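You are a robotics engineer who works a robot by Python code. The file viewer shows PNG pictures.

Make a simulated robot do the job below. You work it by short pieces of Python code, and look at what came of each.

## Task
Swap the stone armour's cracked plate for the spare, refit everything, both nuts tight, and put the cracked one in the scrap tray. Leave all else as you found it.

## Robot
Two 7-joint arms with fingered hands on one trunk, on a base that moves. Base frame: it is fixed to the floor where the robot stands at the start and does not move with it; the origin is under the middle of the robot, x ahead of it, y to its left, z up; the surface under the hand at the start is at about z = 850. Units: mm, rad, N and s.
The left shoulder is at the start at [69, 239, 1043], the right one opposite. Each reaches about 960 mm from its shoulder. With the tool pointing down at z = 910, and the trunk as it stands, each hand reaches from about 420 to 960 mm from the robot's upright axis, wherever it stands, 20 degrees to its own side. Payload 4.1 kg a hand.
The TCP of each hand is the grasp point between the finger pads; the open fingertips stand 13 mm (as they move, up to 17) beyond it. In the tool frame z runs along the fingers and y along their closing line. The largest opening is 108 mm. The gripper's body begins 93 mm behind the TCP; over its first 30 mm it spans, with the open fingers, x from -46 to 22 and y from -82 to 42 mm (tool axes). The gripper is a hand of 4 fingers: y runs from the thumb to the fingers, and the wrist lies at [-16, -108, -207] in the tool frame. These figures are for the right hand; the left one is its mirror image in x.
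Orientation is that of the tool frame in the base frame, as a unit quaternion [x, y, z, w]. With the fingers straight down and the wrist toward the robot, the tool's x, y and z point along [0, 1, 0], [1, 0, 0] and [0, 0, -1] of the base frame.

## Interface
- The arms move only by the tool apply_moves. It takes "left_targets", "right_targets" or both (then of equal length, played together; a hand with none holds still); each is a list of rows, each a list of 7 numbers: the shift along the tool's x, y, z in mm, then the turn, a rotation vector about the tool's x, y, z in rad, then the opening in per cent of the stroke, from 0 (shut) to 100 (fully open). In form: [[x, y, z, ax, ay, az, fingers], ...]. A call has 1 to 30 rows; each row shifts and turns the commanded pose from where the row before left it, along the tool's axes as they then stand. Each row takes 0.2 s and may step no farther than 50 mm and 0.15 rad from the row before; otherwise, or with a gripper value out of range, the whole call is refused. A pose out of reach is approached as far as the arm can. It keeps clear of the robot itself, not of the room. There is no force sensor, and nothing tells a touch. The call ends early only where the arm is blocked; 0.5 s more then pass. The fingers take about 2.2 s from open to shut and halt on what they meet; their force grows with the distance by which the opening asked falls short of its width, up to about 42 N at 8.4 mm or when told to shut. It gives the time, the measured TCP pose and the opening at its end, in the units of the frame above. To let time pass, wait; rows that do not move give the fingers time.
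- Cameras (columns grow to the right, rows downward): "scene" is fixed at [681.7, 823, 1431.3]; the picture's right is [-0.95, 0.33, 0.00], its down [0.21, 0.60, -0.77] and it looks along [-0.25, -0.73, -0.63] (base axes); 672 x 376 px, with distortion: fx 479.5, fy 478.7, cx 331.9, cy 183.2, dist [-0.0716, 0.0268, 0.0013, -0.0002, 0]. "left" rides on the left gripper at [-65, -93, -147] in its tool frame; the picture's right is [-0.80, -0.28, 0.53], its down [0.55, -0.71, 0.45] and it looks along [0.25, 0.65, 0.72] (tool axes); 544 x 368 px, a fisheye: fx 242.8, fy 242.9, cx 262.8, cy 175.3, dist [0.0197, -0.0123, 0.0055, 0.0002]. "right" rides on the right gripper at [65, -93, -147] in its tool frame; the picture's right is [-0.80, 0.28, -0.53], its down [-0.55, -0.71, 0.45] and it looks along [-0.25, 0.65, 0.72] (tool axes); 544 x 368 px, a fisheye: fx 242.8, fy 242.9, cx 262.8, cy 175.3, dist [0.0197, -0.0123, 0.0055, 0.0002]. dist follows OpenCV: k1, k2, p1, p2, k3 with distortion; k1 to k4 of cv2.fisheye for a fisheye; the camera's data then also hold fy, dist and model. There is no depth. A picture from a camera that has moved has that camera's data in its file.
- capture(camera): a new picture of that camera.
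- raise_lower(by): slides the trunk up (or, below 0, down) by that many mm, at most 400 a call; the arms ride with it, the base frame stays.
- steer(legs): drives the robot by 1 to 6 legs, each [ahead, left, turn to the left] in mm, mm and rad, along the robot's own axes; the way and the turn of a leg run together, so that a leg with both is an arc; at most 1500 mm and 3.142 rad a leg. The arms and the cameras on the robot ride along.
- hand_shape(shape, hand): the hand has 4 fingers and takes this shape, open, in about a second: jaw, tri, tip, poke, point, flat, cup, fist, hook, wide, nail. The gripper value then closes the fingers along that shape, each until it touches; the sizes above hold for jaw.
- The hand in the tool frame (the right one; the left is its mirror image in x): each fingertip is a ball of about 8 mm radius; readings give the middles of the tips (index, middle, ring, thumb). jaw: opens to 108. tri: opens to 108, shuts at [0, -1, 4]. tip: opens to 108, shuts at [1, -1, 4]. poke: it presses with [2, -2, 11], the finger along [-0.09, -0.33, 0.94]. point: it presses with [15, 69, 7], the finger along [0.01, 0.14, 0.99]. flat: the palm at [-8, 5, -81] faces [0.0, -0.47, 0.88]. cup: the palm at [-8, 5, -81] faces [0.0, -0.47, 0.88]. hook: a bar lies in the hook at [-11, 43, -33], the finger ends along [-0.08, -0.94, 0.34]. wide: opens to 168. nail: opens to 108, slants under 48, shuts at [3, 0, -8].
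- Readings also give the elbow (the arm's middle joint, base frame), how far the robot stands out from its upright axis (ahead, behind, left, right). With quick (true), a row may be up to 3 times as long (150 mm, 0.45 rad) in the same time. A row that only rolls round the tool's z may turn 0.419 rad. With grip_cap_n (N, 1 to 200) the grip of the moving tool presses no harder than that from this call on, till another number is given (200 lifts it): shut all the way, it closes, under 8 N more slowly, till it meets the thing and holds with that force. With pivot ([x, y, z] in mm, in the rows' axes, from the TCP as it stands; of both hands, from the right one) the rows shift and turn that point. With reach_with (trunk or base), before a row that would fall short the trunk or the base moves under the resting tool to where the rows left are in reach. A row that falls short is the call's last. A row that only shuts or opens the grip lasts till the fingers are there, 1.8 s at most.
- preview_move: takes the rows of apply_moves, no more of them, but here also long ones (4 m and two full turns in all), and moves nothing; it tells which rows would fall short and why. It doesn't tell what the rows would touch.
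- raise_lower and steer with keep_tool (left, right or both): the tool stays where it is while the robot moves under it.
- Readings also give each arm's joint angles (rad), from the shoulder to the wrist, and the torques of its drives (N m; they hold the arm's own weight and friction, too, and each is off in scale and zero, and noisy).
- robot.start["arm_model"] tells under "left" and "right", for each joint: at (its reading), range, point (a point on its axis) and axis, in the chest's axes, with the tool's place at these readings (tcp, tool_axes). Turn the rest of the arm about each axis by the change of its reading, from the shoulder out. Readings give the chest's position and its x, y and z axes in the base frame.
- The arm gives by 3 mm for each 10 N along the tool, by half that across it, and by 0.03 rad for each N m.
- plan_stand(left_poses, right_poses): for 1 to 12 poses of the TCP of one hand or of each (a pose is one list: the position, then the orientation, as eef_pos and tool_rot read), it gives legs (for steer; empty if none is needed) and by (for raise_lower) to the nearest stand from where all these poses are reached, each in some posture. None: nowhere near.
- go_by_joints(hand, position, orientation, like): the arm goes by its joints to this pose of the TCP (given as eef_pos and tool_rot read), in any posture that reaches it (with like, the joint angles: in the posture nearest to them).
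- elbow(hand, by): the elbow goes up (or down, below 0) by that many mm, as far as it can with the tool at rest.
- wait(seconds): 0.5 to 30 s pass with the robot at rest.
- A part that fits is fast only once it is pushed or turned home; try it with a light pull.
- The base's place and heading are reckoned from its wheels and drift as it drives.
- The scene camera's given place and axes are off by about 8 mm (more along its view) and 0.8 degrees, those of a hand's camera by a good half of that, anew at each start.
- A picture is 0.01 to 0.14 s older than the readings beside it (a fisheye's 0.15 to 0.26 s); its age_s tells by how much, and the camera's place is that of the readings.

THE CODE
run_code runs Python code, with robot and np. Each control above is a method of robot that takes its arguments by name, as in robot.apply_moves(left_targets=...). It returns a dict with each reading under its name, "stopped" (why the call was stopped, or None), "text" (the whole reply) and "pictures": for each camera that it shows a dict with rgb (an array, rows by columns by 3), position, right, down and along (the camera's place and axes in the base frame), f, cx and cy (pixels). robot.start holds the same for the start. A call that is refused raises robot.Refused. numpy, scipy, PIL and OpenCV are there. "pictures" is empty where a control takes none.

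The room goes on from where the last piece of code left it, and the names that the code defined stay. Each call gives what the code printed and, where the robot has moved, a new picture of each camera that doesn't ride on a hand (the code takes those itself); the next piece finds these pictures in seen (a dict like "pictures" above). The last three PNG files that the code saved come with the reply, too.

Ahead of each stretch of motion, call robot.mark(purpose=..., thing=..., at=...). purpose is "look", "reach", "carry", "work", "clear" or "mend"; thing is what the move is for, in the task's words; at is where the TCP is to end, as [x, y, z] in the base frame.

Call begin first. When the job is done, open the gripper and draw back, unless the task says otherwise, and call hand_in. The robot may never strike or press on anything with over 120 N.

Request:
begin()

```text
The code runs in /workdir/runs/start0.
time: 0.0
left_eef_pos: [461.6, 525.8, 1028.0]
left_tool_rot: [0.707, 0.707, 0.0, -0.001]
left_width: 107.5
left_shape: jaw
left_fingertips: [[-9.2, 61.3, 3.1], [10.6, 61.8, 4.0], [28.3, 61.9, 0.1], [6.9, -61.0, 1.4]]
left_joint angles: [-0.028, 1.48, 0.679, 2.169, 1.517, -1.611, 0.532]
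left_joint torques: [7.56, 19.38, 8.7, -0.38, -1.1, 0.76, 0.06]
left_elbow: [91.3, 624.5, 1028.6]
right_eef_pos: [553.1, 101.6, 1031.3]
right_tool_rot: [0.707, 0.707, -0.001, 0.0]
right_width: 107.7
right_shape: jaw
right_fingertips: [[8.6, 61.2, 4.0], [-9.6, 62.9, 3.9], [-27.6, 62.1, 0.1], [-6.9, -60.9, 1.5]]
right_joint angles: [1.85, 0.515, -1.093, 1.595, -1.887, 1.717, -1.724]
right_joint torques: [25.37, 6.81, 9.35, 0.33, 0.27, 0.04, 0.07]
right_elbow: [453.2, -246.7, 1197.2]
trunk travel left (down, up): [-550.0, 390.0]
robot x, y, heading: [3.6, 0.8, -0.001]
stands out: [635.0, 289.0, 697.0, 319.0]
chest position: [2.8, 2.5, 1042.3]
chest axes: [[1.0, 0.0, -0.0033], [0.0, 1.0, -0.0023], [0.0033, 0.0023, 1.0]]
at 0 s; pictures: scene
```

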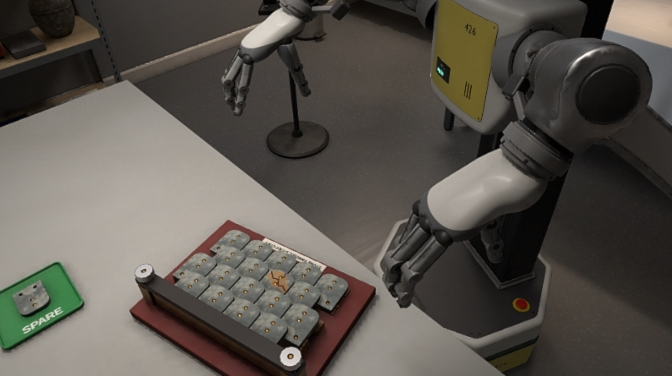

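```python
from PIL import Image
import cv2, os
print(robot.start.keys())
print(robot.start['text'])
P={}
for c in ['scene','left','right']:
    r=robot.capture(camera=c)
    p=r['pictures'][c]; P[c]=p
    print(c,{k:v for k,v in p.items() if k!='rgb'})
    im=Image.fromarray(p['rgb']); im=im.resize((im.width*2,im.height*2),Image.LANCZOS); im.save(f'{c}0.png')
print(robot.start['arm_model'])
```

```text
dict_keys(['stopped', 'text', 'time', 'left_eef_pos', 'left_tool_rot', 'left_width', 'left_shape', 'left_fingertips', 'left_joint angles', 'left_joint torques', 'left_elbow', 'right_eef_pos', 'right_tool_rot', 'right_width', 'right_shape', 'right_fingertips', 'right_joint angles', 'right_joint torques', 'right_elbow', 'trunk travel left (down, up)', 'robot x, y, heading', 'stands out', 'chest position', 'chest axes', 'pictures', 'arm_model'])
time: 0.0
left_eef_pos: [461.6, 525.8, 1028.0]
left_tool_rot: [0.707, 0.707, 0.0, -0.001]
left_width: 107.5
left_shape: jaw
left_fingertips: [[-9.2, 61.3, 3.1], [10.6, 61.8, 4.0], [28.3, 61.9, 0.1], [6.9, -61.0, 1.4]]
left_joint angles: [-0.028, 1.48, 0.679, 2.169, 1.517, -1.611, 0.532]
left_joint torques: [7.56, 19.38, 8.7, -0.38, -1.1, 0.76, 0.06]
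left_elbow: [91.3, 624.5, 1028.6]
right_eef_pos: [553.1, 101.6, 1031.3]
right_tool_rot: [0.707, 0.707, -0.001, 0.0]
right_width: 107.7
right_shape: jaw
right_fingertips: [[8.6, 61.2, 4.0], [-9.6, 62.9, 3.9], [-27.6, 62.1, 0.1], [-6.9, -60.9, 1.5]]
right_joint angles: [1.85, 0.515, -1.093, 1.595, -1.887, 1.717, -1.724]
right_joint torques: [25.37, 6.81, 9.35, 0.33, 0.27, 0.04, 0.07]
right_elbow: [453.2, -246.7, 1197.2]
trunk travel left (down, up): [-550.0, 390.0]
robot x, y, heading: [3.6, 0.8, -0.001]
stands out: [635.0, 289.0, 697.0, 319.0]
chest position: [2.8, 2.5, 1042.3]
chest axes: [[1.0, 0.0, -0.0033], [0.0, 1.0, -0.0023], [0.0033, 0.0023, 1.0]]
scene {'position': array([ 681.7,  823. , 1431.3]), 'right': array([-0.9451,  0.3267,  0.    ]), 'down': array([ 0.2067,  0.5982, -0.7742]), 'along': array([-0.2529, -0.7318, -0.6329]), 'f': 479.5, 'cx': 331.9, 'cy': 183.2, 'fy': 478.7, 'dist': array([-0.0716,  0.0268,  0.0013, -0.0002,  0.    ]), 'model': 'radial', 'age_s': 0.049}
left {'position': array([ 368.4,  457.5, 1175.2]), 'right': array([-0.2832, -0.7979, -0.5322]), 'down': array([-0.7062,  0.549 , -0.4472]), 'along': array([ 0.6489,  0.2491, -0.7189]), 'f': 242.8, 'cx': 262.8, 'cy': 175.3, 'fy': 242.9, 'dist': array([ 0.0197, -0.0123,  0.0055,  0.0002]), 'model': 'fisheye', 'age_s': 0.201}
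right {'position': array([ 460.5,  167.4, 1176.6]), 'right': array([ 0.2828, -0.7968,  0.5339]), 'down': array([-0.7067, -0.5494, -0.4457]), 'along': array([ 0.6485, -0.2512, -0.7185]), 'f': 242.8, 'cx': 262.8, 'cy': 175.3, 'fy': 242.9, 'dist': array([ 0.0197, -0.0123,  0.0055,  0.0002]), 'model': 'fisheye', 'age_s': 0.212}
{'left': {'at': [-0.02862, 1.47986, 0.67981, 2.1691, 1.51669, -1.61076, 0.53285], 'range': [[-1.15192, 2.96706], [-0.40143, 2.56563], [-2.56563, 2.56563], [0.03491, 2.51327], [-2.86234, 2.86234], [-2.00713, 2.00713], [-3.00197, 3.00197]], 'point': [[66.6, 163.2, 0.9], [65.9, 236.8, 1.1], [64.7, 351.2, -9.1], [86.9, 620.1, -13.6], [170.4, 593.4, 53.1], [345.0, 535.0, 197.3], [378.3, 535.2, 153.5]], 'axis': [[0.001, -0.9546, -0.2978], [0.9997, 0.0085, -0.024], [0.0106, -0.996, 0.0884], [0.6104, -0.0636, -0.7895], [-0.6604, 0.5095, -0.5516], [-0.4038, -0.8603, -0.3113], [-0.6063, -0.0032, 0.7953]], 'slides': [False, False, False, False, False, False, False], 'tcp': [454.4, 519.7, -9.2], 'tool_axes': [[-0.0003, 1.0, 0.0039], [1.0, 0.0002, 0.0056], [0.0056, 0.0039, -1.0]]}, 'right': {'at': [1.85022, 0.51417, -1.09205, 1.59488, -1.88757, 1.7174, -1.72351], 'range': [[-1.15192, 2.96706], [-0.40143, 2.56563], [-2.56563, 2.56563], [0.03491, 2.51327], [-2.86234, 2.86234], [-2.00713, 2.00713], [-3.00197, 3.00197]], 'point': [[66.6, -168.1, 0.1], [87.4, -233.6, 26.5], [195.2, -247.8, 63.7], [448.3, -250.4, 157.1], [481.2, -150.3, 189.8], [436.9, 79.0, 198.1], [470.3, 79.2, 154.4]], 'axis': [[-0.001, -0.956, 0.2933], [0.2788, -0.2819, -0.9181], [0.9382, -0.1242, 0.323], [-0.3419, -0.188, 0.9207], [0.031, 0.977, 0.211], [-0.786, 0.1543, -0.5987], [0.6063, 0.003, -0.7953]], 'slides': [False, False, False, False, False, False, False], 'tcp': [546.3, 96.0, -8.2], 'tool_axes':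 [[-0.0001, 1.0, 0.0037], [1.0, 0.0001, 0.0056], [0.0056, 0.0037, -1.0]]}}
at 0 s; pictures: scene0.png, left0.png, right0.png
```

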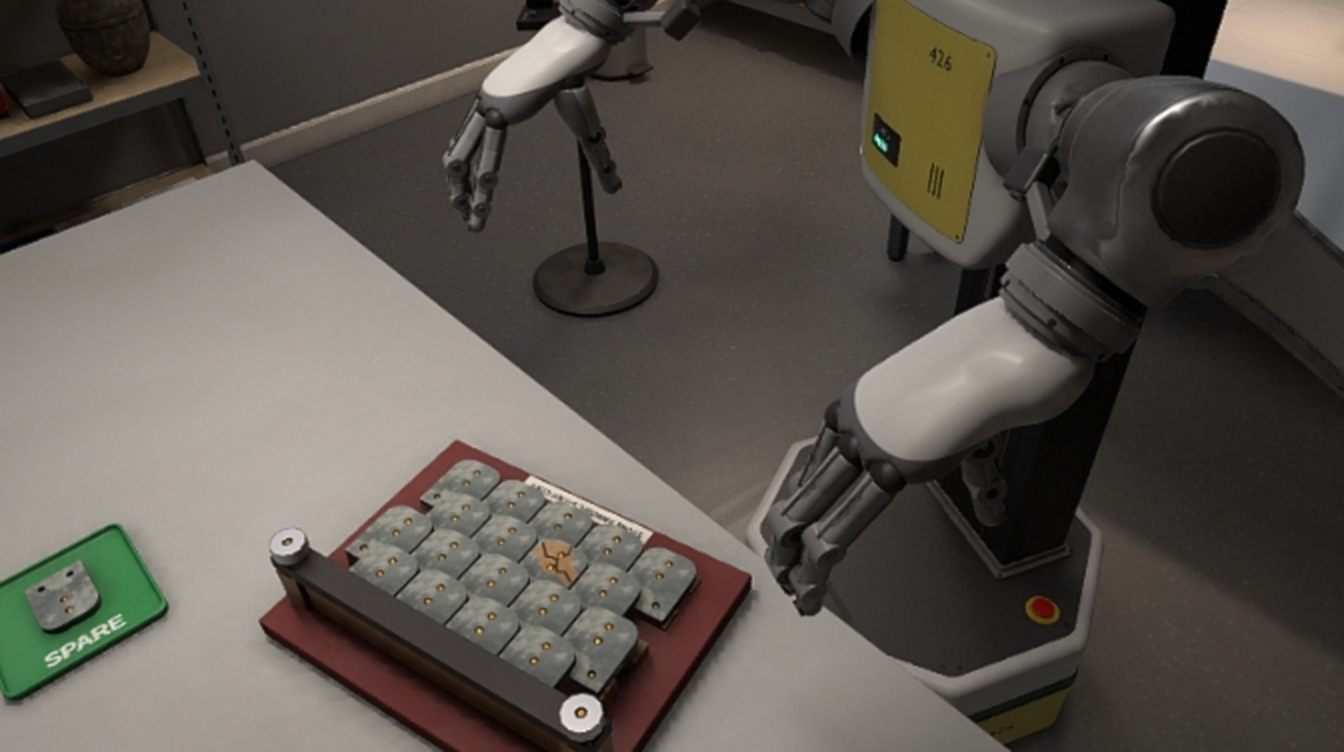

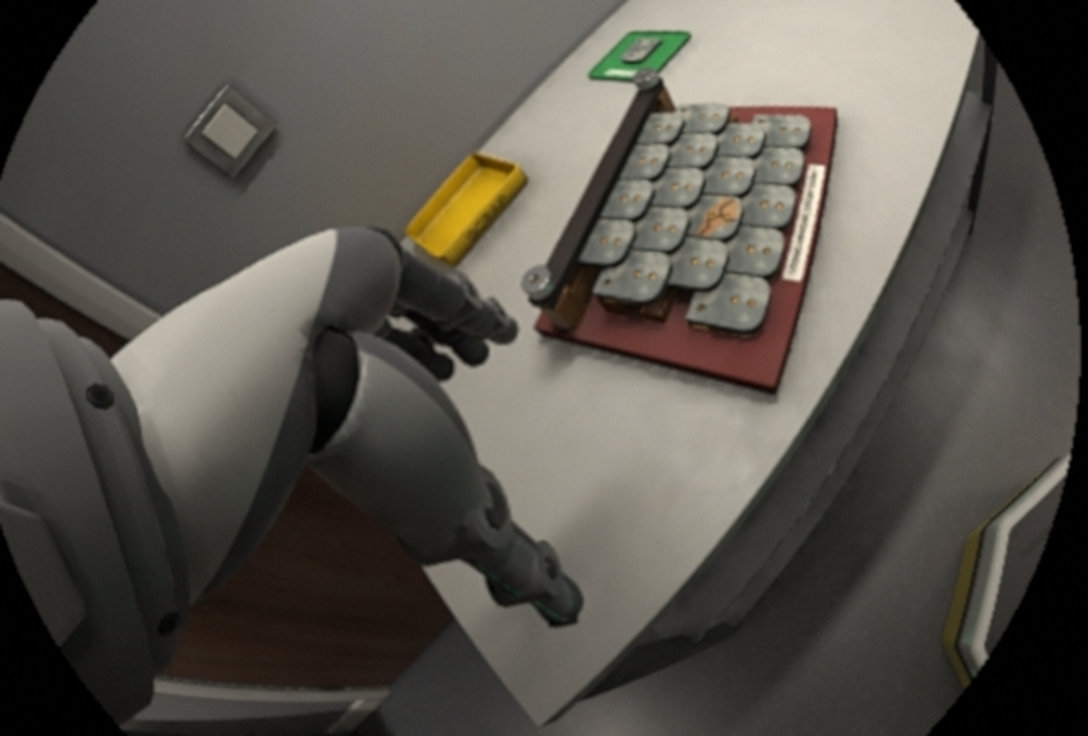

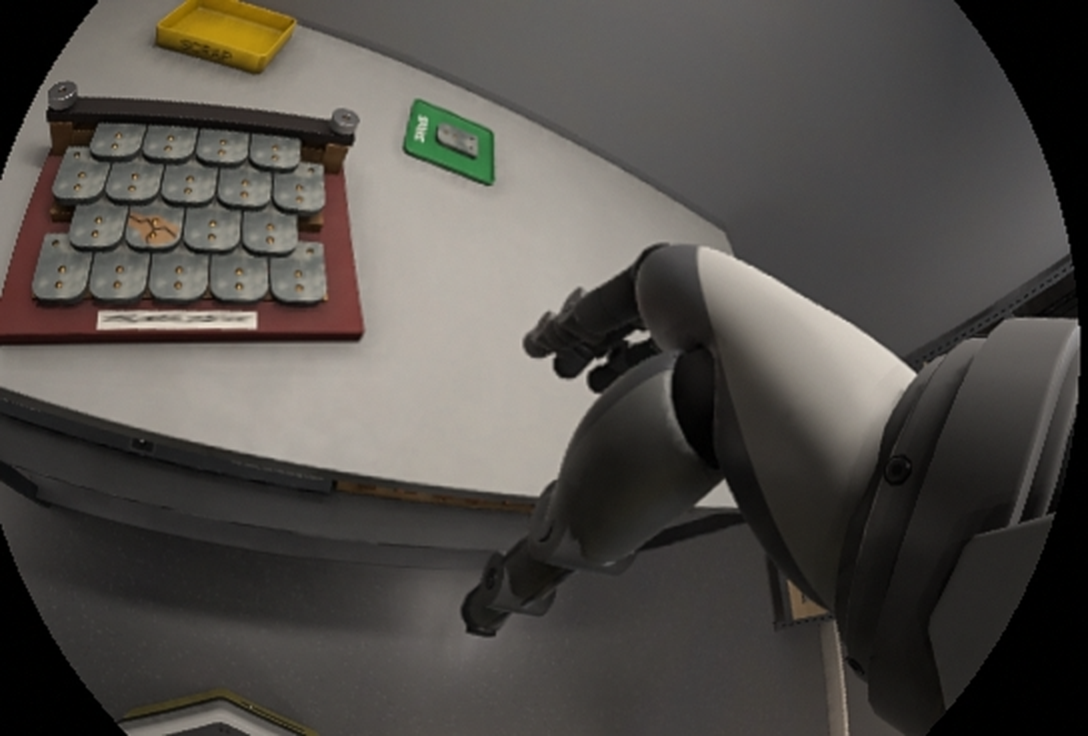

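```python
def crop(p,box,s,name):
    im=Image.fromarray(p['rgb']).crop(box); im=im.resize((im.width*s,im.height*s),Image.BICUBIC); im.save(name)
crop(P['scene'],(120,205,390,376),5,'a.png')
crop(P['right'],(0,20,200,180),6,'b.png')
crop(P['left'],(250,20,440,210),6,'c.png')
```

```text
at 0 s; pictures: a.png, b.png, c.png
```

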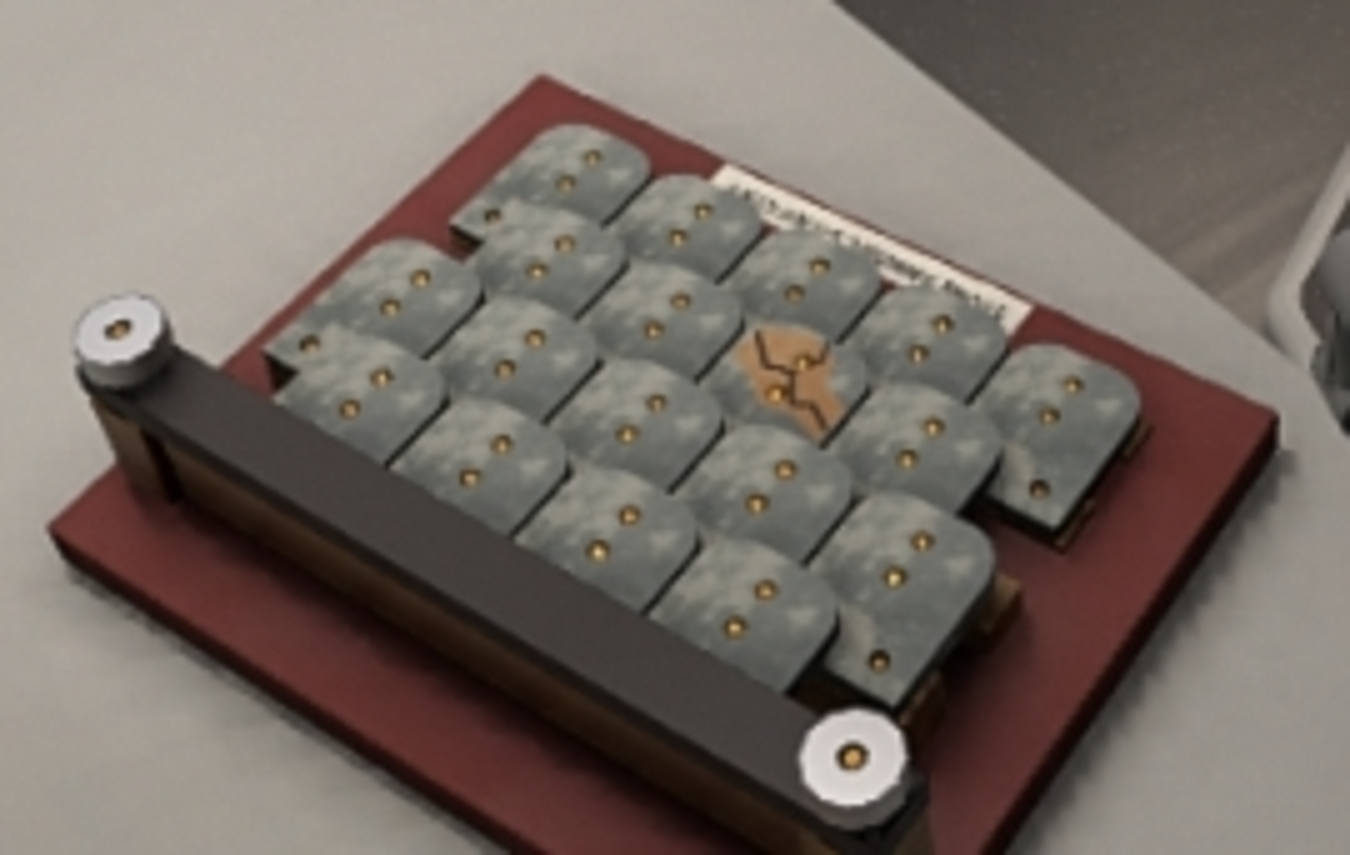

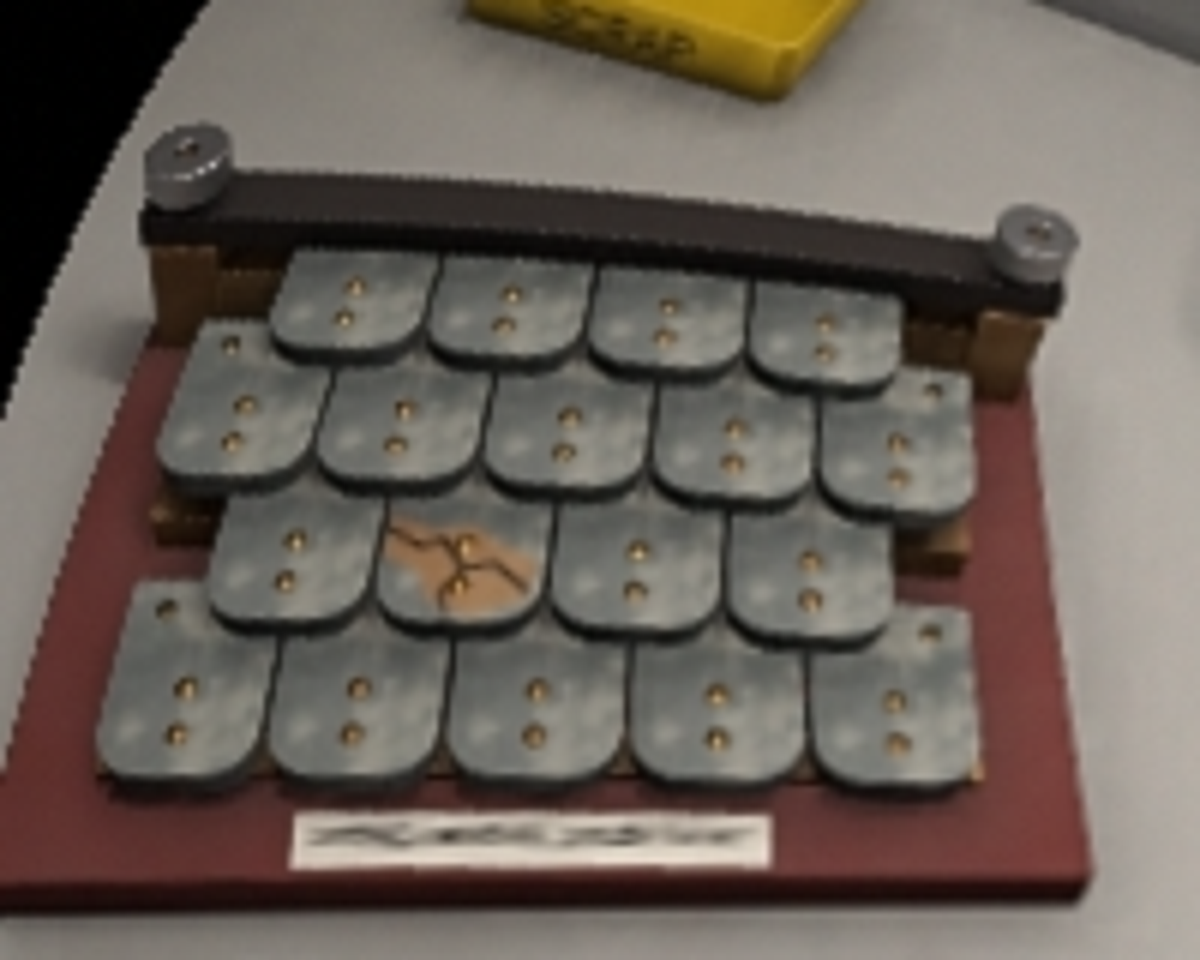

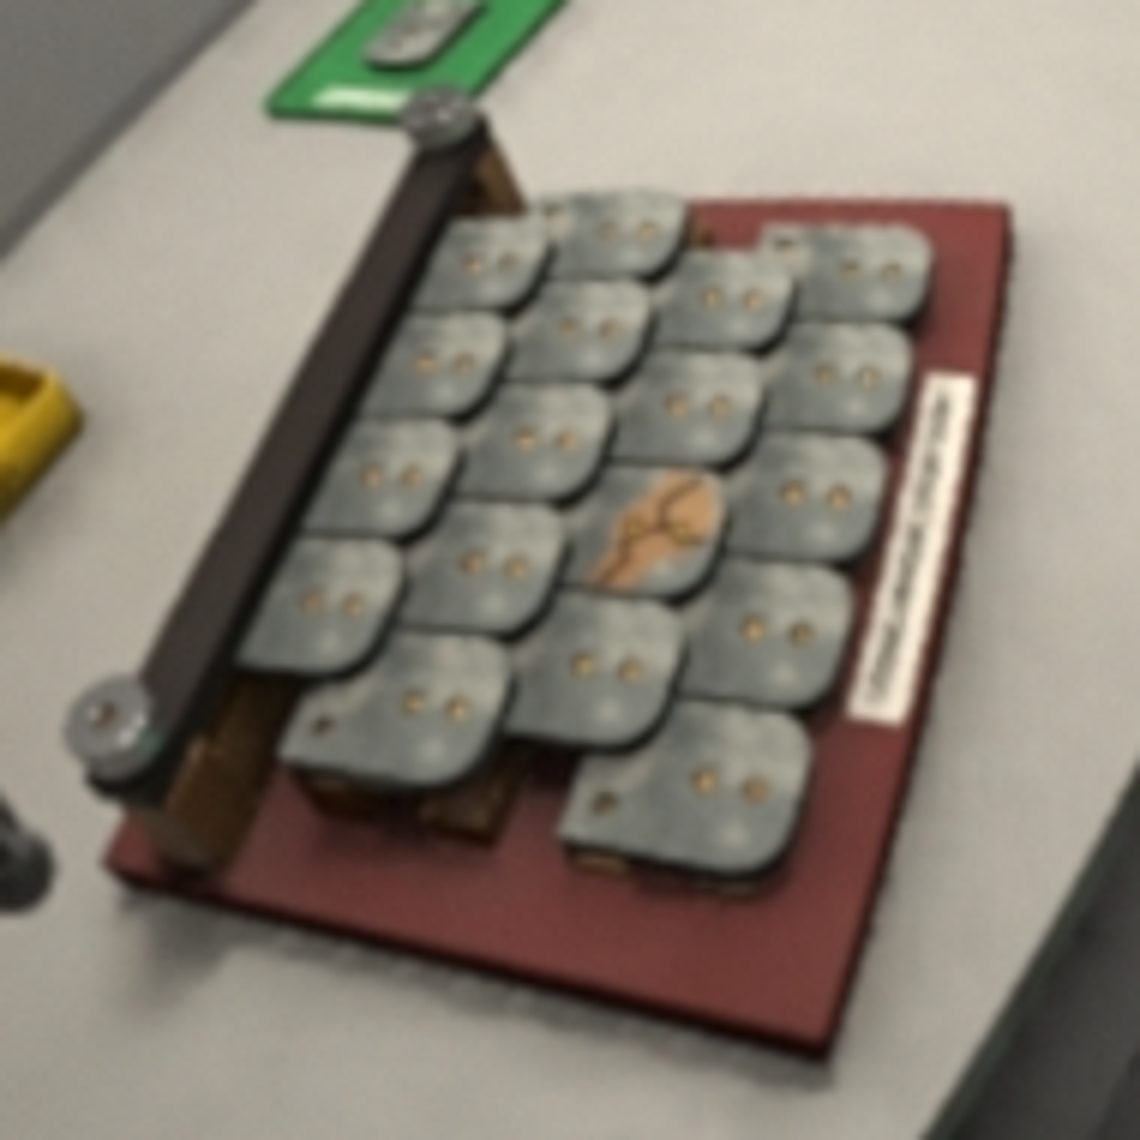

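```python
from scipy.spatial.transform import Rotation as Rot
from scipy.optimize import least_squares
np.set_printoptions(precision=2,suppress=True,linewidth=160)
def Rc(p): return np.array([p['right'],p['down'],p['along']])
def Kc(p): return np.array([[p['f'],0,p['cx']],[0,p['fy'],p['cy']],[0,0,1.]])
def projc(p,Xc):
    Xc=np.atleast_2d(Xc); d=p['dist']
    if p['model']=='fisheye':
        r=np.hypot(Xc[:,0],Xc[:,1]); th=np.arctan2(r,Xc[:,2])
        td=th*(1+d[0]*th**2+d[1]*th**4+d[2]*th**6+d[3]*th**8)
        x=Xc[:,0]/np.maximum(r,1e-9)*td; y=Xc[:,1]/np.maximum(r,1e-9)*td
    else:
        a=Xc[:,0]/Xc[:,2]; b=Xc[:,1]/Xc[:,2]; r2=a*a+b*b
        k=1+d[0]*r2+d[1]*r2**2+d[4]*r2**3
        x=a*k+2*d[2]*a*b+d[3]*(r2+2*a*a); y=b*k+d[2]*(r2+2*b*b)+2*d[3]*a*b
    return np.c_[p['f']*x+p['cx'],p['fy']*y+p['cy']]
def proj(p,X): return projc(p,(np.atleast_2d(X)-p['position'])@Rc(p).T)
def ray(p,uv):
    uv=np.atleast_2d(np.array(uv,float))
    if p['model']=='fisheye':
        x=(uv[:,0]-p['cx'])/p['f']; y=(uv[:,1]-p['cy'])/p['fy']; td=np.hypot(x,y); d=p['dist']; th=td.copy()
        for i in range(20): th=td/(1+d[0]*th**2+d[1]*th**4+d[2]*th**6+d[3]*th**8)
        v=np.c_[x/np.maximum(td,1e-9)*np.sin(th),y/np.maximum(td,1e-9)*np.sin(th),np.cos(th)]
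    else:
        n=cv2.undistortPoints(uv.reshape(-1,1,2),Kc(p),np.array(p['dist'])).reshape(-1,2); v=np.c_[n,np.ones(len(n))]
    v=v@Rc(p); return v/np.linalg.norm(v,axis=1)[:,None]
def onz(p,uv,z):
    v=ray(p,uv); t=(z-p['position'][2])/v[:,2]; return p['position']+v*t[:,None]
def tri(obs):
    A=np.zeros((3,3));b=np.zeros(3)
    for p,uv in obs:
        v=ray(p,uv)[0]; M=np.eye(3)-np.outer(v,v); A+=M; b+=M@p['position']
    X=np.linalg.solve(A,b); return X,[ (proj(p,X)[0]-uv).round(1).tolist() for p,uv in obs]
def cs(x,y): return np.array([120+(x+.5)/5-.5,205+(y+.5)/5-.5])
def cr(x,y): return np.array([0+(x+.5)/6-.5,20+(y+.5)/6-.5])
def cl(x,y): return np.array([250+(x+.5)/6-.5,20+(y+.5)/6-.5])
# rivets: (row, idx from robot's left): front rivet, rear rivet
S={(0,0):[(1073,385),(1049,414)],(0,1):[(942,324),(918,354)],(0,2):[(820,266),(795,293)],(0,3):[(703,211),(678,237)],(0,4):[(592,157),(566,183)],
(1,0):[(933,427),(907,458)],(1,1):[(803,363),(776,393)],(1,2):[(681,300),(654,329)],(1,3):[(565,243),(537,271)],
(2,0):[(922,541),(895,577)],(2,1):[(785,469),(757,503)],(2,2):[(656,402),(628,433)],(2,3):[(535,338),(505,369)],(2,4):[(420,278),(390,307)],
(3,0):[(765,590),(735,627)],(3,1):[(629,515),(598,550)],(3,2):[(502,444),(470,477)],(3,3):[(382,377),(350,408)]}
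Rr={(0,0):[(177,735),(187,688)],(0,1):[(351,735),(359,688)],(0,2):[(534,736),(538,690)],(0,3):[(717,739),(716,694)],(0,4):[(898,744),(895,701)],
(1,0):[(286,580),(296,540)],(1,1):[(458,586),(466,545)],(1,2):[(636,591),(638,551)],(1,3):[(811,600),(811,561)],
(2,0):[(233,441),(245,405)],(2,1):[(396,445),(406,409)],(2,2):[(564,452),(570,417)],(2,3):[(733,463),(735,428)],(2,4):[(899,477),(898,442)],
(3,0):[(345,318),(355,286)],(3,1):[(504,325),(512,294)],(3,2):[(665,337),(670,306)],(3,3):[(825,353),(826,322)]}
L={(0,0):[(755,789),(704,781)],(0,1):[(801,633),(754,628)],(0,2):[(838,497),(793,494)],(0,3):[(868,377),(826,375)],(0,4):[(891,271),(851,270)],
(1,0):[(630,670),(584,665)],(1,1):[(680,531),(636,528)],(1,2):[(720,407),(677,406)],(1,3):[(752,299),(712,298)],
(2,0):[(457,708),(414,703)],(2,1):[(516,567),(473,564)],(2,2):[(566,440),(526,439)],(2,3):[(608,328),(570,328)],(2,4):[(646,229),(610,230)],
(3,0):[(352,605),(312,602)],(3,1):[(412,477),(373,476)],(3,2):[(464,363),(427,363)],(3,3):[(509,261),(473,263)]}
obs0={}
for k in S:
    for j in (0,1):
        obs0[k+(j,)]={'scene':cs(*S[k][j]),'right':cr(*Rr[k][j]),'left':cl(*L[k][j])}
obs0['nutL']={'scene':cs(852,756),'right':cr(188,148),'left':cl(104,714)}
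obs0['nutR']={'scene':cs(119,329),'right':cr(1038,232),'left':cl(438,108)}
obs0['peg00']={'scene':cs(1039,489),'right':cr(167,608),'left':cl(604,802)}
obs0['peg04']={'scene':cs(492,215),'right':cr(931,633),'left':cl(785,245)}
obs0['peg20']={'scene':cs(879,660),'right':cr(231,345),'left':cl(323,725)}
obs0['peg24']={'scene':cs(309,343),'right':cr(932,390),'left':cl(553,217)}
obs0['bFR']={'scene':cs(541,74),'right':cr(1090,872),'left':cl(1010,205)}
obs0['bFL']={'scene':cs(1278,413),'left':cl(830,1040)}
for k,o in obs0.items():
    X,e=tri([(P[c],uv) for c,uv in o.items()]); print(k,X,e)
```

```text
(0, 0, 0) [542.8  391.09 876.28] [[-9.0, -1.4], [-5.0, -2.5], [4.5, 5.5]]
(0, 0, 1) [552.77 399.16 876.36] [[-9.0, -1.4], [-5.0, -2.6], [4.6, 5.3]]
(0, 1, 0) [571.35 355.57 876.62] [[-8.2, -2.0], [-4.8, -2.9], [4.7, 5.2]]
(0, 1, 1) [581.38 363.68 876.14] [[-8.4, -2.2], [-4.8, -2.7], [4.4, 5.2]]
(0, 2, 0) [599.67 320.22 876.79] [[-7.8, -2.5], [-5.0, -2.9], [4.7, 4.8]]
(0, 2, 1) [609.58 328.26 876.61] [[-7.8, -2.6], [-4.9, -2.8], [4.6, 4.6]]
(0, 3, 0) [627.92 285.03 877.11] [[-7.1, -3.0], [-4.7, -3.0], [4.6, 4.5]]
(0, 3, 1) [637.61 293.2  877.08] [[-7.1, -3.2], [-4.5, -2.9], [4.4, 4.5]]
(0, 4, 0) [656.11 249.8  877.83] [[-6.5, -3.4], [-4.4, -3.3], [4.6, 4.3]]
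(0, 4, 1) [666.14 257.82 877.36] [[-6.6, -3.6], [-4.3, -3.1], [4.4, 4.3]]
(1, 0, 0) [586.72 397.25 883.89] [[-8.9, -2.2], [-4.8, -2.6], [4.4, 5.3]]
(1, 0, 1) [596.57 405.18 883.59] [[-8.8, -2.2], [-4.7, -2.7], [4.4, 5.1]]
(1, 1, 0) [614.95 361.46 883.53] [[-8.1, -2.7], [-4.6, -2.9], [4.5, 5.0]]
(1, 1, 1) [625.06 369.41 883.19] [[-8.1, -2.7], [-4.5, -2.8], [4.4, 4.8]]
(1, 2, 0) [643.22 325.87 884.19] [[-7.6, -3.0], [-4.6, -3.0], [4.6, 4.5]]
(1, 2, 1) [653.1  334.19 883.96] [[-7.6, -3.1], [-4.4, -3.0], [4.6, 4.5]]
(1, 3, 0) [671.6  290.86 884.31] [[-7.0, -3.4], [-4.4, -3.3], [4.7, 4.3]]
(1, 3, 1) [681.72 298.87 883.99] [[-7.0, -3.6], [-4.2, -3.2], [4.5, 4.4]]
(2, 0, 0) [601.96 438.68 891.19] [[-9.4, -2.3], [-4.5, -2.7], [4.2, 5.3]]
(2, 0, 1) [611.88 446.84 890.76] [[-9.4, -2.5], [-4.4, -2.6], [4.0, 5.3]]
(2, 1, 0) [630.29 402.93 891.19] [[-8.6, -2.7], [-4.4, -2.9], [4.4, 4.9]]
(2, 1, 1) [640.4  411.11 890.85] [[-8.8, -2.9], [-4.4, -2.8], [4.4, 4.9]]
(2, 2, 0) [658.76 367.46 891.34] [[-8.0, -3.2], [-4.3, -3.1], [4.5, 4.7]]
(2, 2, 1) [668.53 375.41 891.12] [[-8.1, -3.4], [-4.3, -3.0], [4.4, 4.7]]
(2, 3, 0) [687.05 332.16 891.66] [[-7.5, -3.7], [-4.2, -3.3], [4.6, 4.6]]
(2, 3, 1) [697.13 340.22 891.24] [[-7.5, -3.9], [-4.0, -3.2], [4.4, 4.6]]
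(2, 4, 0) [715.36 296.73 891.83] [[-6.9, -4.2], [-3.8, -3.4], [4.5, 4.5]]
(2, 4, 1) [725.37 304.75 891.58] [[-6.9, -4.5], [-3.7, -3.1], [4.2, 4.5]]
(3, 0, 0) [645.75 444.6  898.55] [[-9.3, -3.0], [-4.3, -2.9], [4.2, 5.0]]
(3, 0, 1) [655.65 452.91 898.51] [[-9.3, -3.1], [-4.1, -2.8], [4.2, 5.0]]
(3, 1, 0) [674.14 408.91 898.53] [[-8.6, -3.5], [-4.1, -2.9], [4.3, 4.8]]
(3, 1, 1) [684.19 417.07 898.31] [[-8.7, -3.6], [-4.1, -2.9], [4.3, 4.7]]
(3, 2, 0) [702.36 373.39 898.6 ] [[-8.0, -3.9], [-4.0, -3.1], [4.4, 4.6]]
(3, 2, 1) [712.48 381.41 898.42] [[-8.1, -4.1], [-3.9, -3.0], [4.3, 4.6]]
(3, 3, 0) [730.66 337.96 898.82] [[-7.4, -4.3], [-3.7, -3.3], [4.5, 4.5]]
(3, 3, 1) [740.63 346.16 898.71] [[-7.5, -4.5], [-3.6, -3.2], [4.3, 4.5]]
nutL [639.82 513.74 923.56] [[-10.4, -3.0], [-4.1, -2.7], [3.8, 5.3]]
nutR [796.07 316.5  921.52] [[-6.5, -5.0], [-3.2, -2.8], [3.8, 3.9]]
peg00 [564.01 422.32 875.96] [[-9.4, -1.8], [-4.7, -2.5], [4.2, 5.6]]
peg04 [690.74 263.59 877.11] [[-6.5, -3.8], [-4.0, -3.4], [4.5, 4.4]]
peg20 [622.97 469.56 890.6 ] [[-9.9, -2.7], [-4.2, -2.9], [4.1, 5.4]]
peg24 [749.72 311.2  890.72] [[-6.8, -4.2], [-3.6, -3.1], [4.2, 4.0]]
bFR [663.79 192.7  866.87] [[-5.6, -3.6], [-4.2, -2.7], [3.9, 3.7]]
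bFL [483.54 420.56 879.68] [[-4.8, -4.0], [-2.0, 6.8]]
at 0 s; pictures: none, as the robot has not moved
```

```python
st=robot.start
def pose(r,h): return np.array(r[h+'_eef_pos'],float),Rot.from_quat(r[h+'_tool_rot']).as_matrix()
def corr(p,d):
    # d: shift (cam axes, mm), rotation (cam axes, rad)
    q=dict(p); R=Rc(p); q['position']=p['position']+R.T@d[:3]
    R2=Rot.from_rotvec(d[3:]).as_matrix().T@R
    q['right'],q['down'],q['along']=R2; return q
def panel(m,row,idx,j):
    x,y,z,yaw,pu,pv,pz,dr=m
    v=np.array([np.cos(yaw),np.sin(yaw),0]); u=np.array([np.sin(yaw),-np.cos(yaw),0])
    return np.array([x,y,z])+u*pu*(idx+0.5*(row%2)-2)+v*(pv*row+dr*j)+np.array([0,0,pz*row])
free=[k for k in obs0 if isinstance(k,str) and k!='bFL']
def res(x):
    D={'scene':x[0:6],'left':x[6:12],'right':x[12:18]}; m=x[18:26]; F=x[26:].reshape(-1,3)
    C={c:corr(P[c],D[c]) for c in D}; out=[]
    for k,o in obs0.items():
        if k=='bFL': continue
        X=F[free.index(k)] if isinstance(k,str) else panel(m,*k)
        for c,uv in o.items(): out+=list((proj(C[c],X)[0]-uv)/0.3)
    out+=list(x[0:6]/np.array([5,5,8,.01,.01,.01]))+list(x[6:12]/np.array([3,3,4,.006,.006,.006]))+list(x[12:18]/np.array([3,3,4,.006,.006,.006]))
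    return np.array(out)
x0=np.r_[np.zeros(18),[600,320,877,0.68,45.4,38,7.2,12.9],np.array([tri([(P[c],uv) for c,uv in obs0[k].items()])[0] for k in free]).ravel()]
s=least_squares(res,x0,x_scale='jac'); x=s.x
print(np.sqrt(np.mean(s.fun[:-18]**2))*.3)
print(x[:18].reshape(3,6)*[1,1,1,57.3,57.3,57.3]); print(x[18:26].round(3).tolist()); 
for k,X in zip(free,x[26:].reshape(-1,3)): print(k,X)
cov=np.linalg.inv(s.jac.T@s.jac); print(np.sqrt(np.diag(cov))[:26])
D={'scene':x[0:6],'left':x[6:12],'right':x[12:18]}; M=x[18:26]
C={c:corr(P[c],D[c]) for c in D}
from PIL import ImageDraw
def tips(r,h):
    p,R=pose(r,h); return p+np.array(r[h+'_fingertips'])@R.T
def overlay(p,box,s,pts,name,rad=None,lines=None):
    im=Image.fromarray(p['rgb']).crop(box); im=im.resize((im.width*s,im.height*s),Image.BICUBIC); d=ImageDraw.Draw(im)
    f=lambda X:(proj(p,X)-box[:2]+.5)*s-.5
    if pts is not None and len(pts):
        for X,uv in zip(np.atleast_2d(pts),f(pts)):
            r=2 if rad is None else rad*p['f']/np.linalg.norm(X-p['position'])*s
            d.ellipse([uv[0]-r,uv[1]-r,uv[0]+r,uv[1]+r],outline=(255,0,0))
    for l in lines or []:
        d.line([tuple(a) for a in f(l)],fill=(0,255,255))
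    if name: im.save(name)
    return im
overlay(C['scene'],(200,40,530,330),3,np.r_[tips(st,'left'),tips(st,'right')],'a.png',8)
overlay(C['right'],(200,110,400,330),4,tips(st,'right'),'b.png',8)
overlay(C['left'],(140,110,340,330),4,tips(st,'left'),'c.png',8)
```

```text
0.12695782822070398
[[-5.26  0.22  1.26 -0.19 -0.81  1.38]
 [ 2.48  2.61 -0.03 -0.53  0.26  0.26]
 [ 0.64 -2.43 -3.03  0.43 -0.03  0.02]]
[606.659, 319.33, 871.514, 0.679, 46.116, 38.276, 7.906, 12.99]
nutL [646.3  514.85 921.06]
nutR [805.61 315.72 918.96]
peg00 [570.08 422.59 871.65]
peg04 [699.69 261.64 871.64]
peg20 [629.62 470.33 887.2 ]
peg24 [758.95 310.15 887.04]
bFR [673.08 188.95 859.72]
[3.15 3.19 5.83 0.   0.   0.   2.27 2.34 2.63 0.   0.   0.   2.56 2.39 2.7  0.   0.   0.   3.09 2.3  3.97 0.   0.45 0.37 0.18 0.16]
at 0 s; pictures: a.png, b.png, c.png
```

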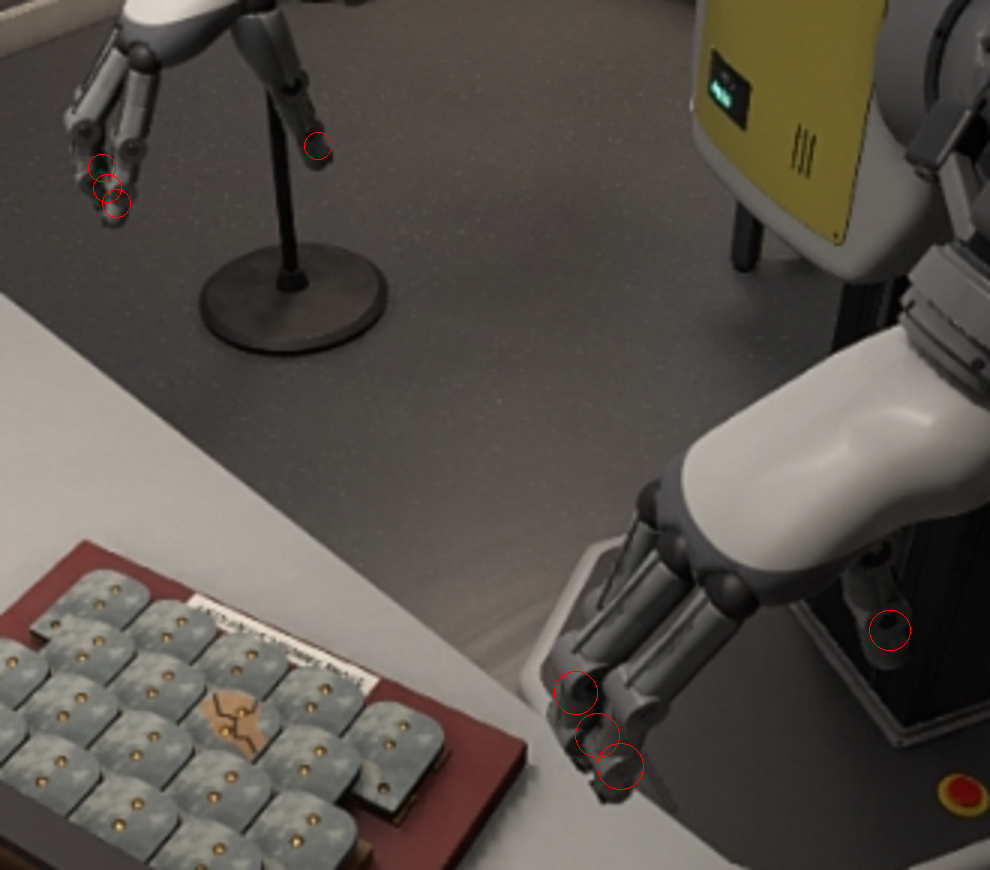

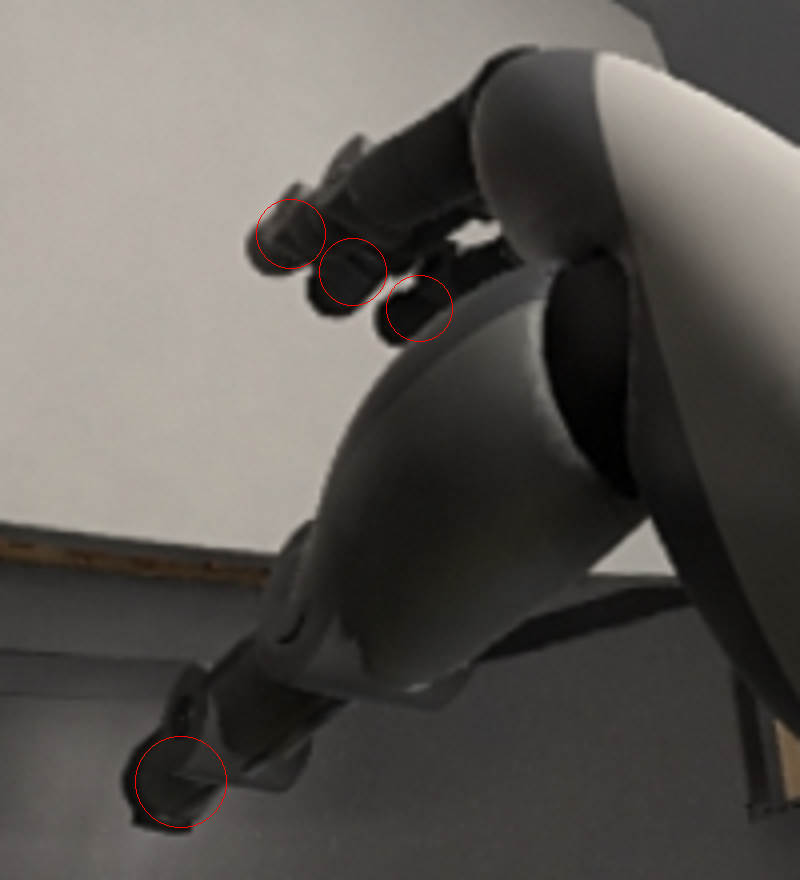

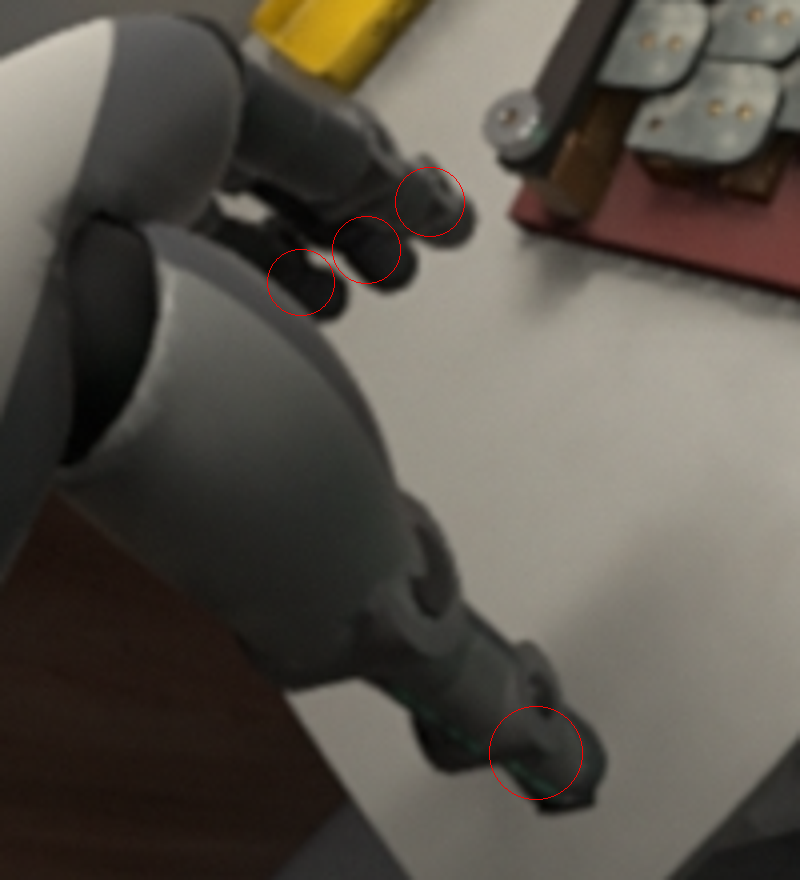

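```python
def axes(m=None):
    yaw=(M if m is None else m)[3]
    return np.array([np.sin(yaw),-np.cos(yaw),0]),np.array([np.cos(yaw),np.sin(yaw),0])
def W(u,v,z):
    U,V=axes(); return np.array([M[0],M[1],0])+U*u+V*v+np.array([0,0,z])
def toP(X):
    U,V=axes(); d=np.atleast_2d(X)-[M[0],M[1],0]; return np.squeeze(np.c_[d@U,d@V,d[:,2]])
def rect(p,u0,u1,v0,v1,z,s,grid=10,name=None,lab=2):
    us=u0+(np.arange(int((u1-u0)*s))+.5)/s; vs=v1-(np.arange(int((v1-v0)*s))+.5)/s
    UU,VV=np.meshgrid(us,vs); U,V=axes()
    X=np.array([M[0],M[1],z])+UU.reshape(-1,1)*U+VV.reshape(-1,1)*V
    uv=proj(p,X).astype(np.float32)
    im=cv2.remap(p['rgb'],uv[:,0].reshape(UU.shape),uv[:,1].reshape(UU.shape),cv2.INTER_CUBIC)
    im=Image.fromarray(im); d=ImageDraw.Draw(im)
    if grid:
        for u in np.arange(np.ceil(u0/grid)*grid,u1,grid):
            for v in np.arange(np.ceil(v0/grid)*grid,v1,grid):
                a,b=(u-u0)*s-.5,(v1-v)*s-.5; d.line([a-2,b,a+2,b],fill=(0,255,255)); d.line([a,b-2,a,b+2],fill=(0,255,255))
            if round(u/grid)%lab==0: d.text(((u-u0)*s,0),'%d'%u,fill=(255,255,0))
        for v in np.arange(np.ceil(v0/grid)*grid,v1,grid):
            if round(v/grid)%lab==0: d.text((0,(v1-v)*s-5),'%d'%v,fill=(255,255,0))
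    if name: im.save(name)
    return im
ims=[rect(C[c],-400,500,-300,500,850,0.7,50) for c in C]
def hcat(ims,name):
    im=Image.new('RGB',(sum(i.width for i in ims),max(i.height for i in ims))); x=0
    for i in ims: im.paste(i,(x,0)); x+=i.width
    im.save(name)
hcat(ims,'a.png')
rect(C['scene'],-160,160,-50,180,887,4,10,'b.png')
crop(P['scene'],(0,250,100,360),9,'c.png')
print(toP(x[26:].reshape(-1,3)), toP([0,0,0]))
```

```text
[[-127.33  153.58  921.06]
 [ 127.68  152.62  918.96]
 [-103.35   36.33  871.65]
 [ 103.3    36.21  871.64]
 [-103.14  112.65  887.2 ]
 [ 102.73  112.8   887.04]
 [ 143.19  -30.12  859.72]] [-132.18 -672.71    0.  ]
at 0 s; pictures: a.png, b.png, c.png
```

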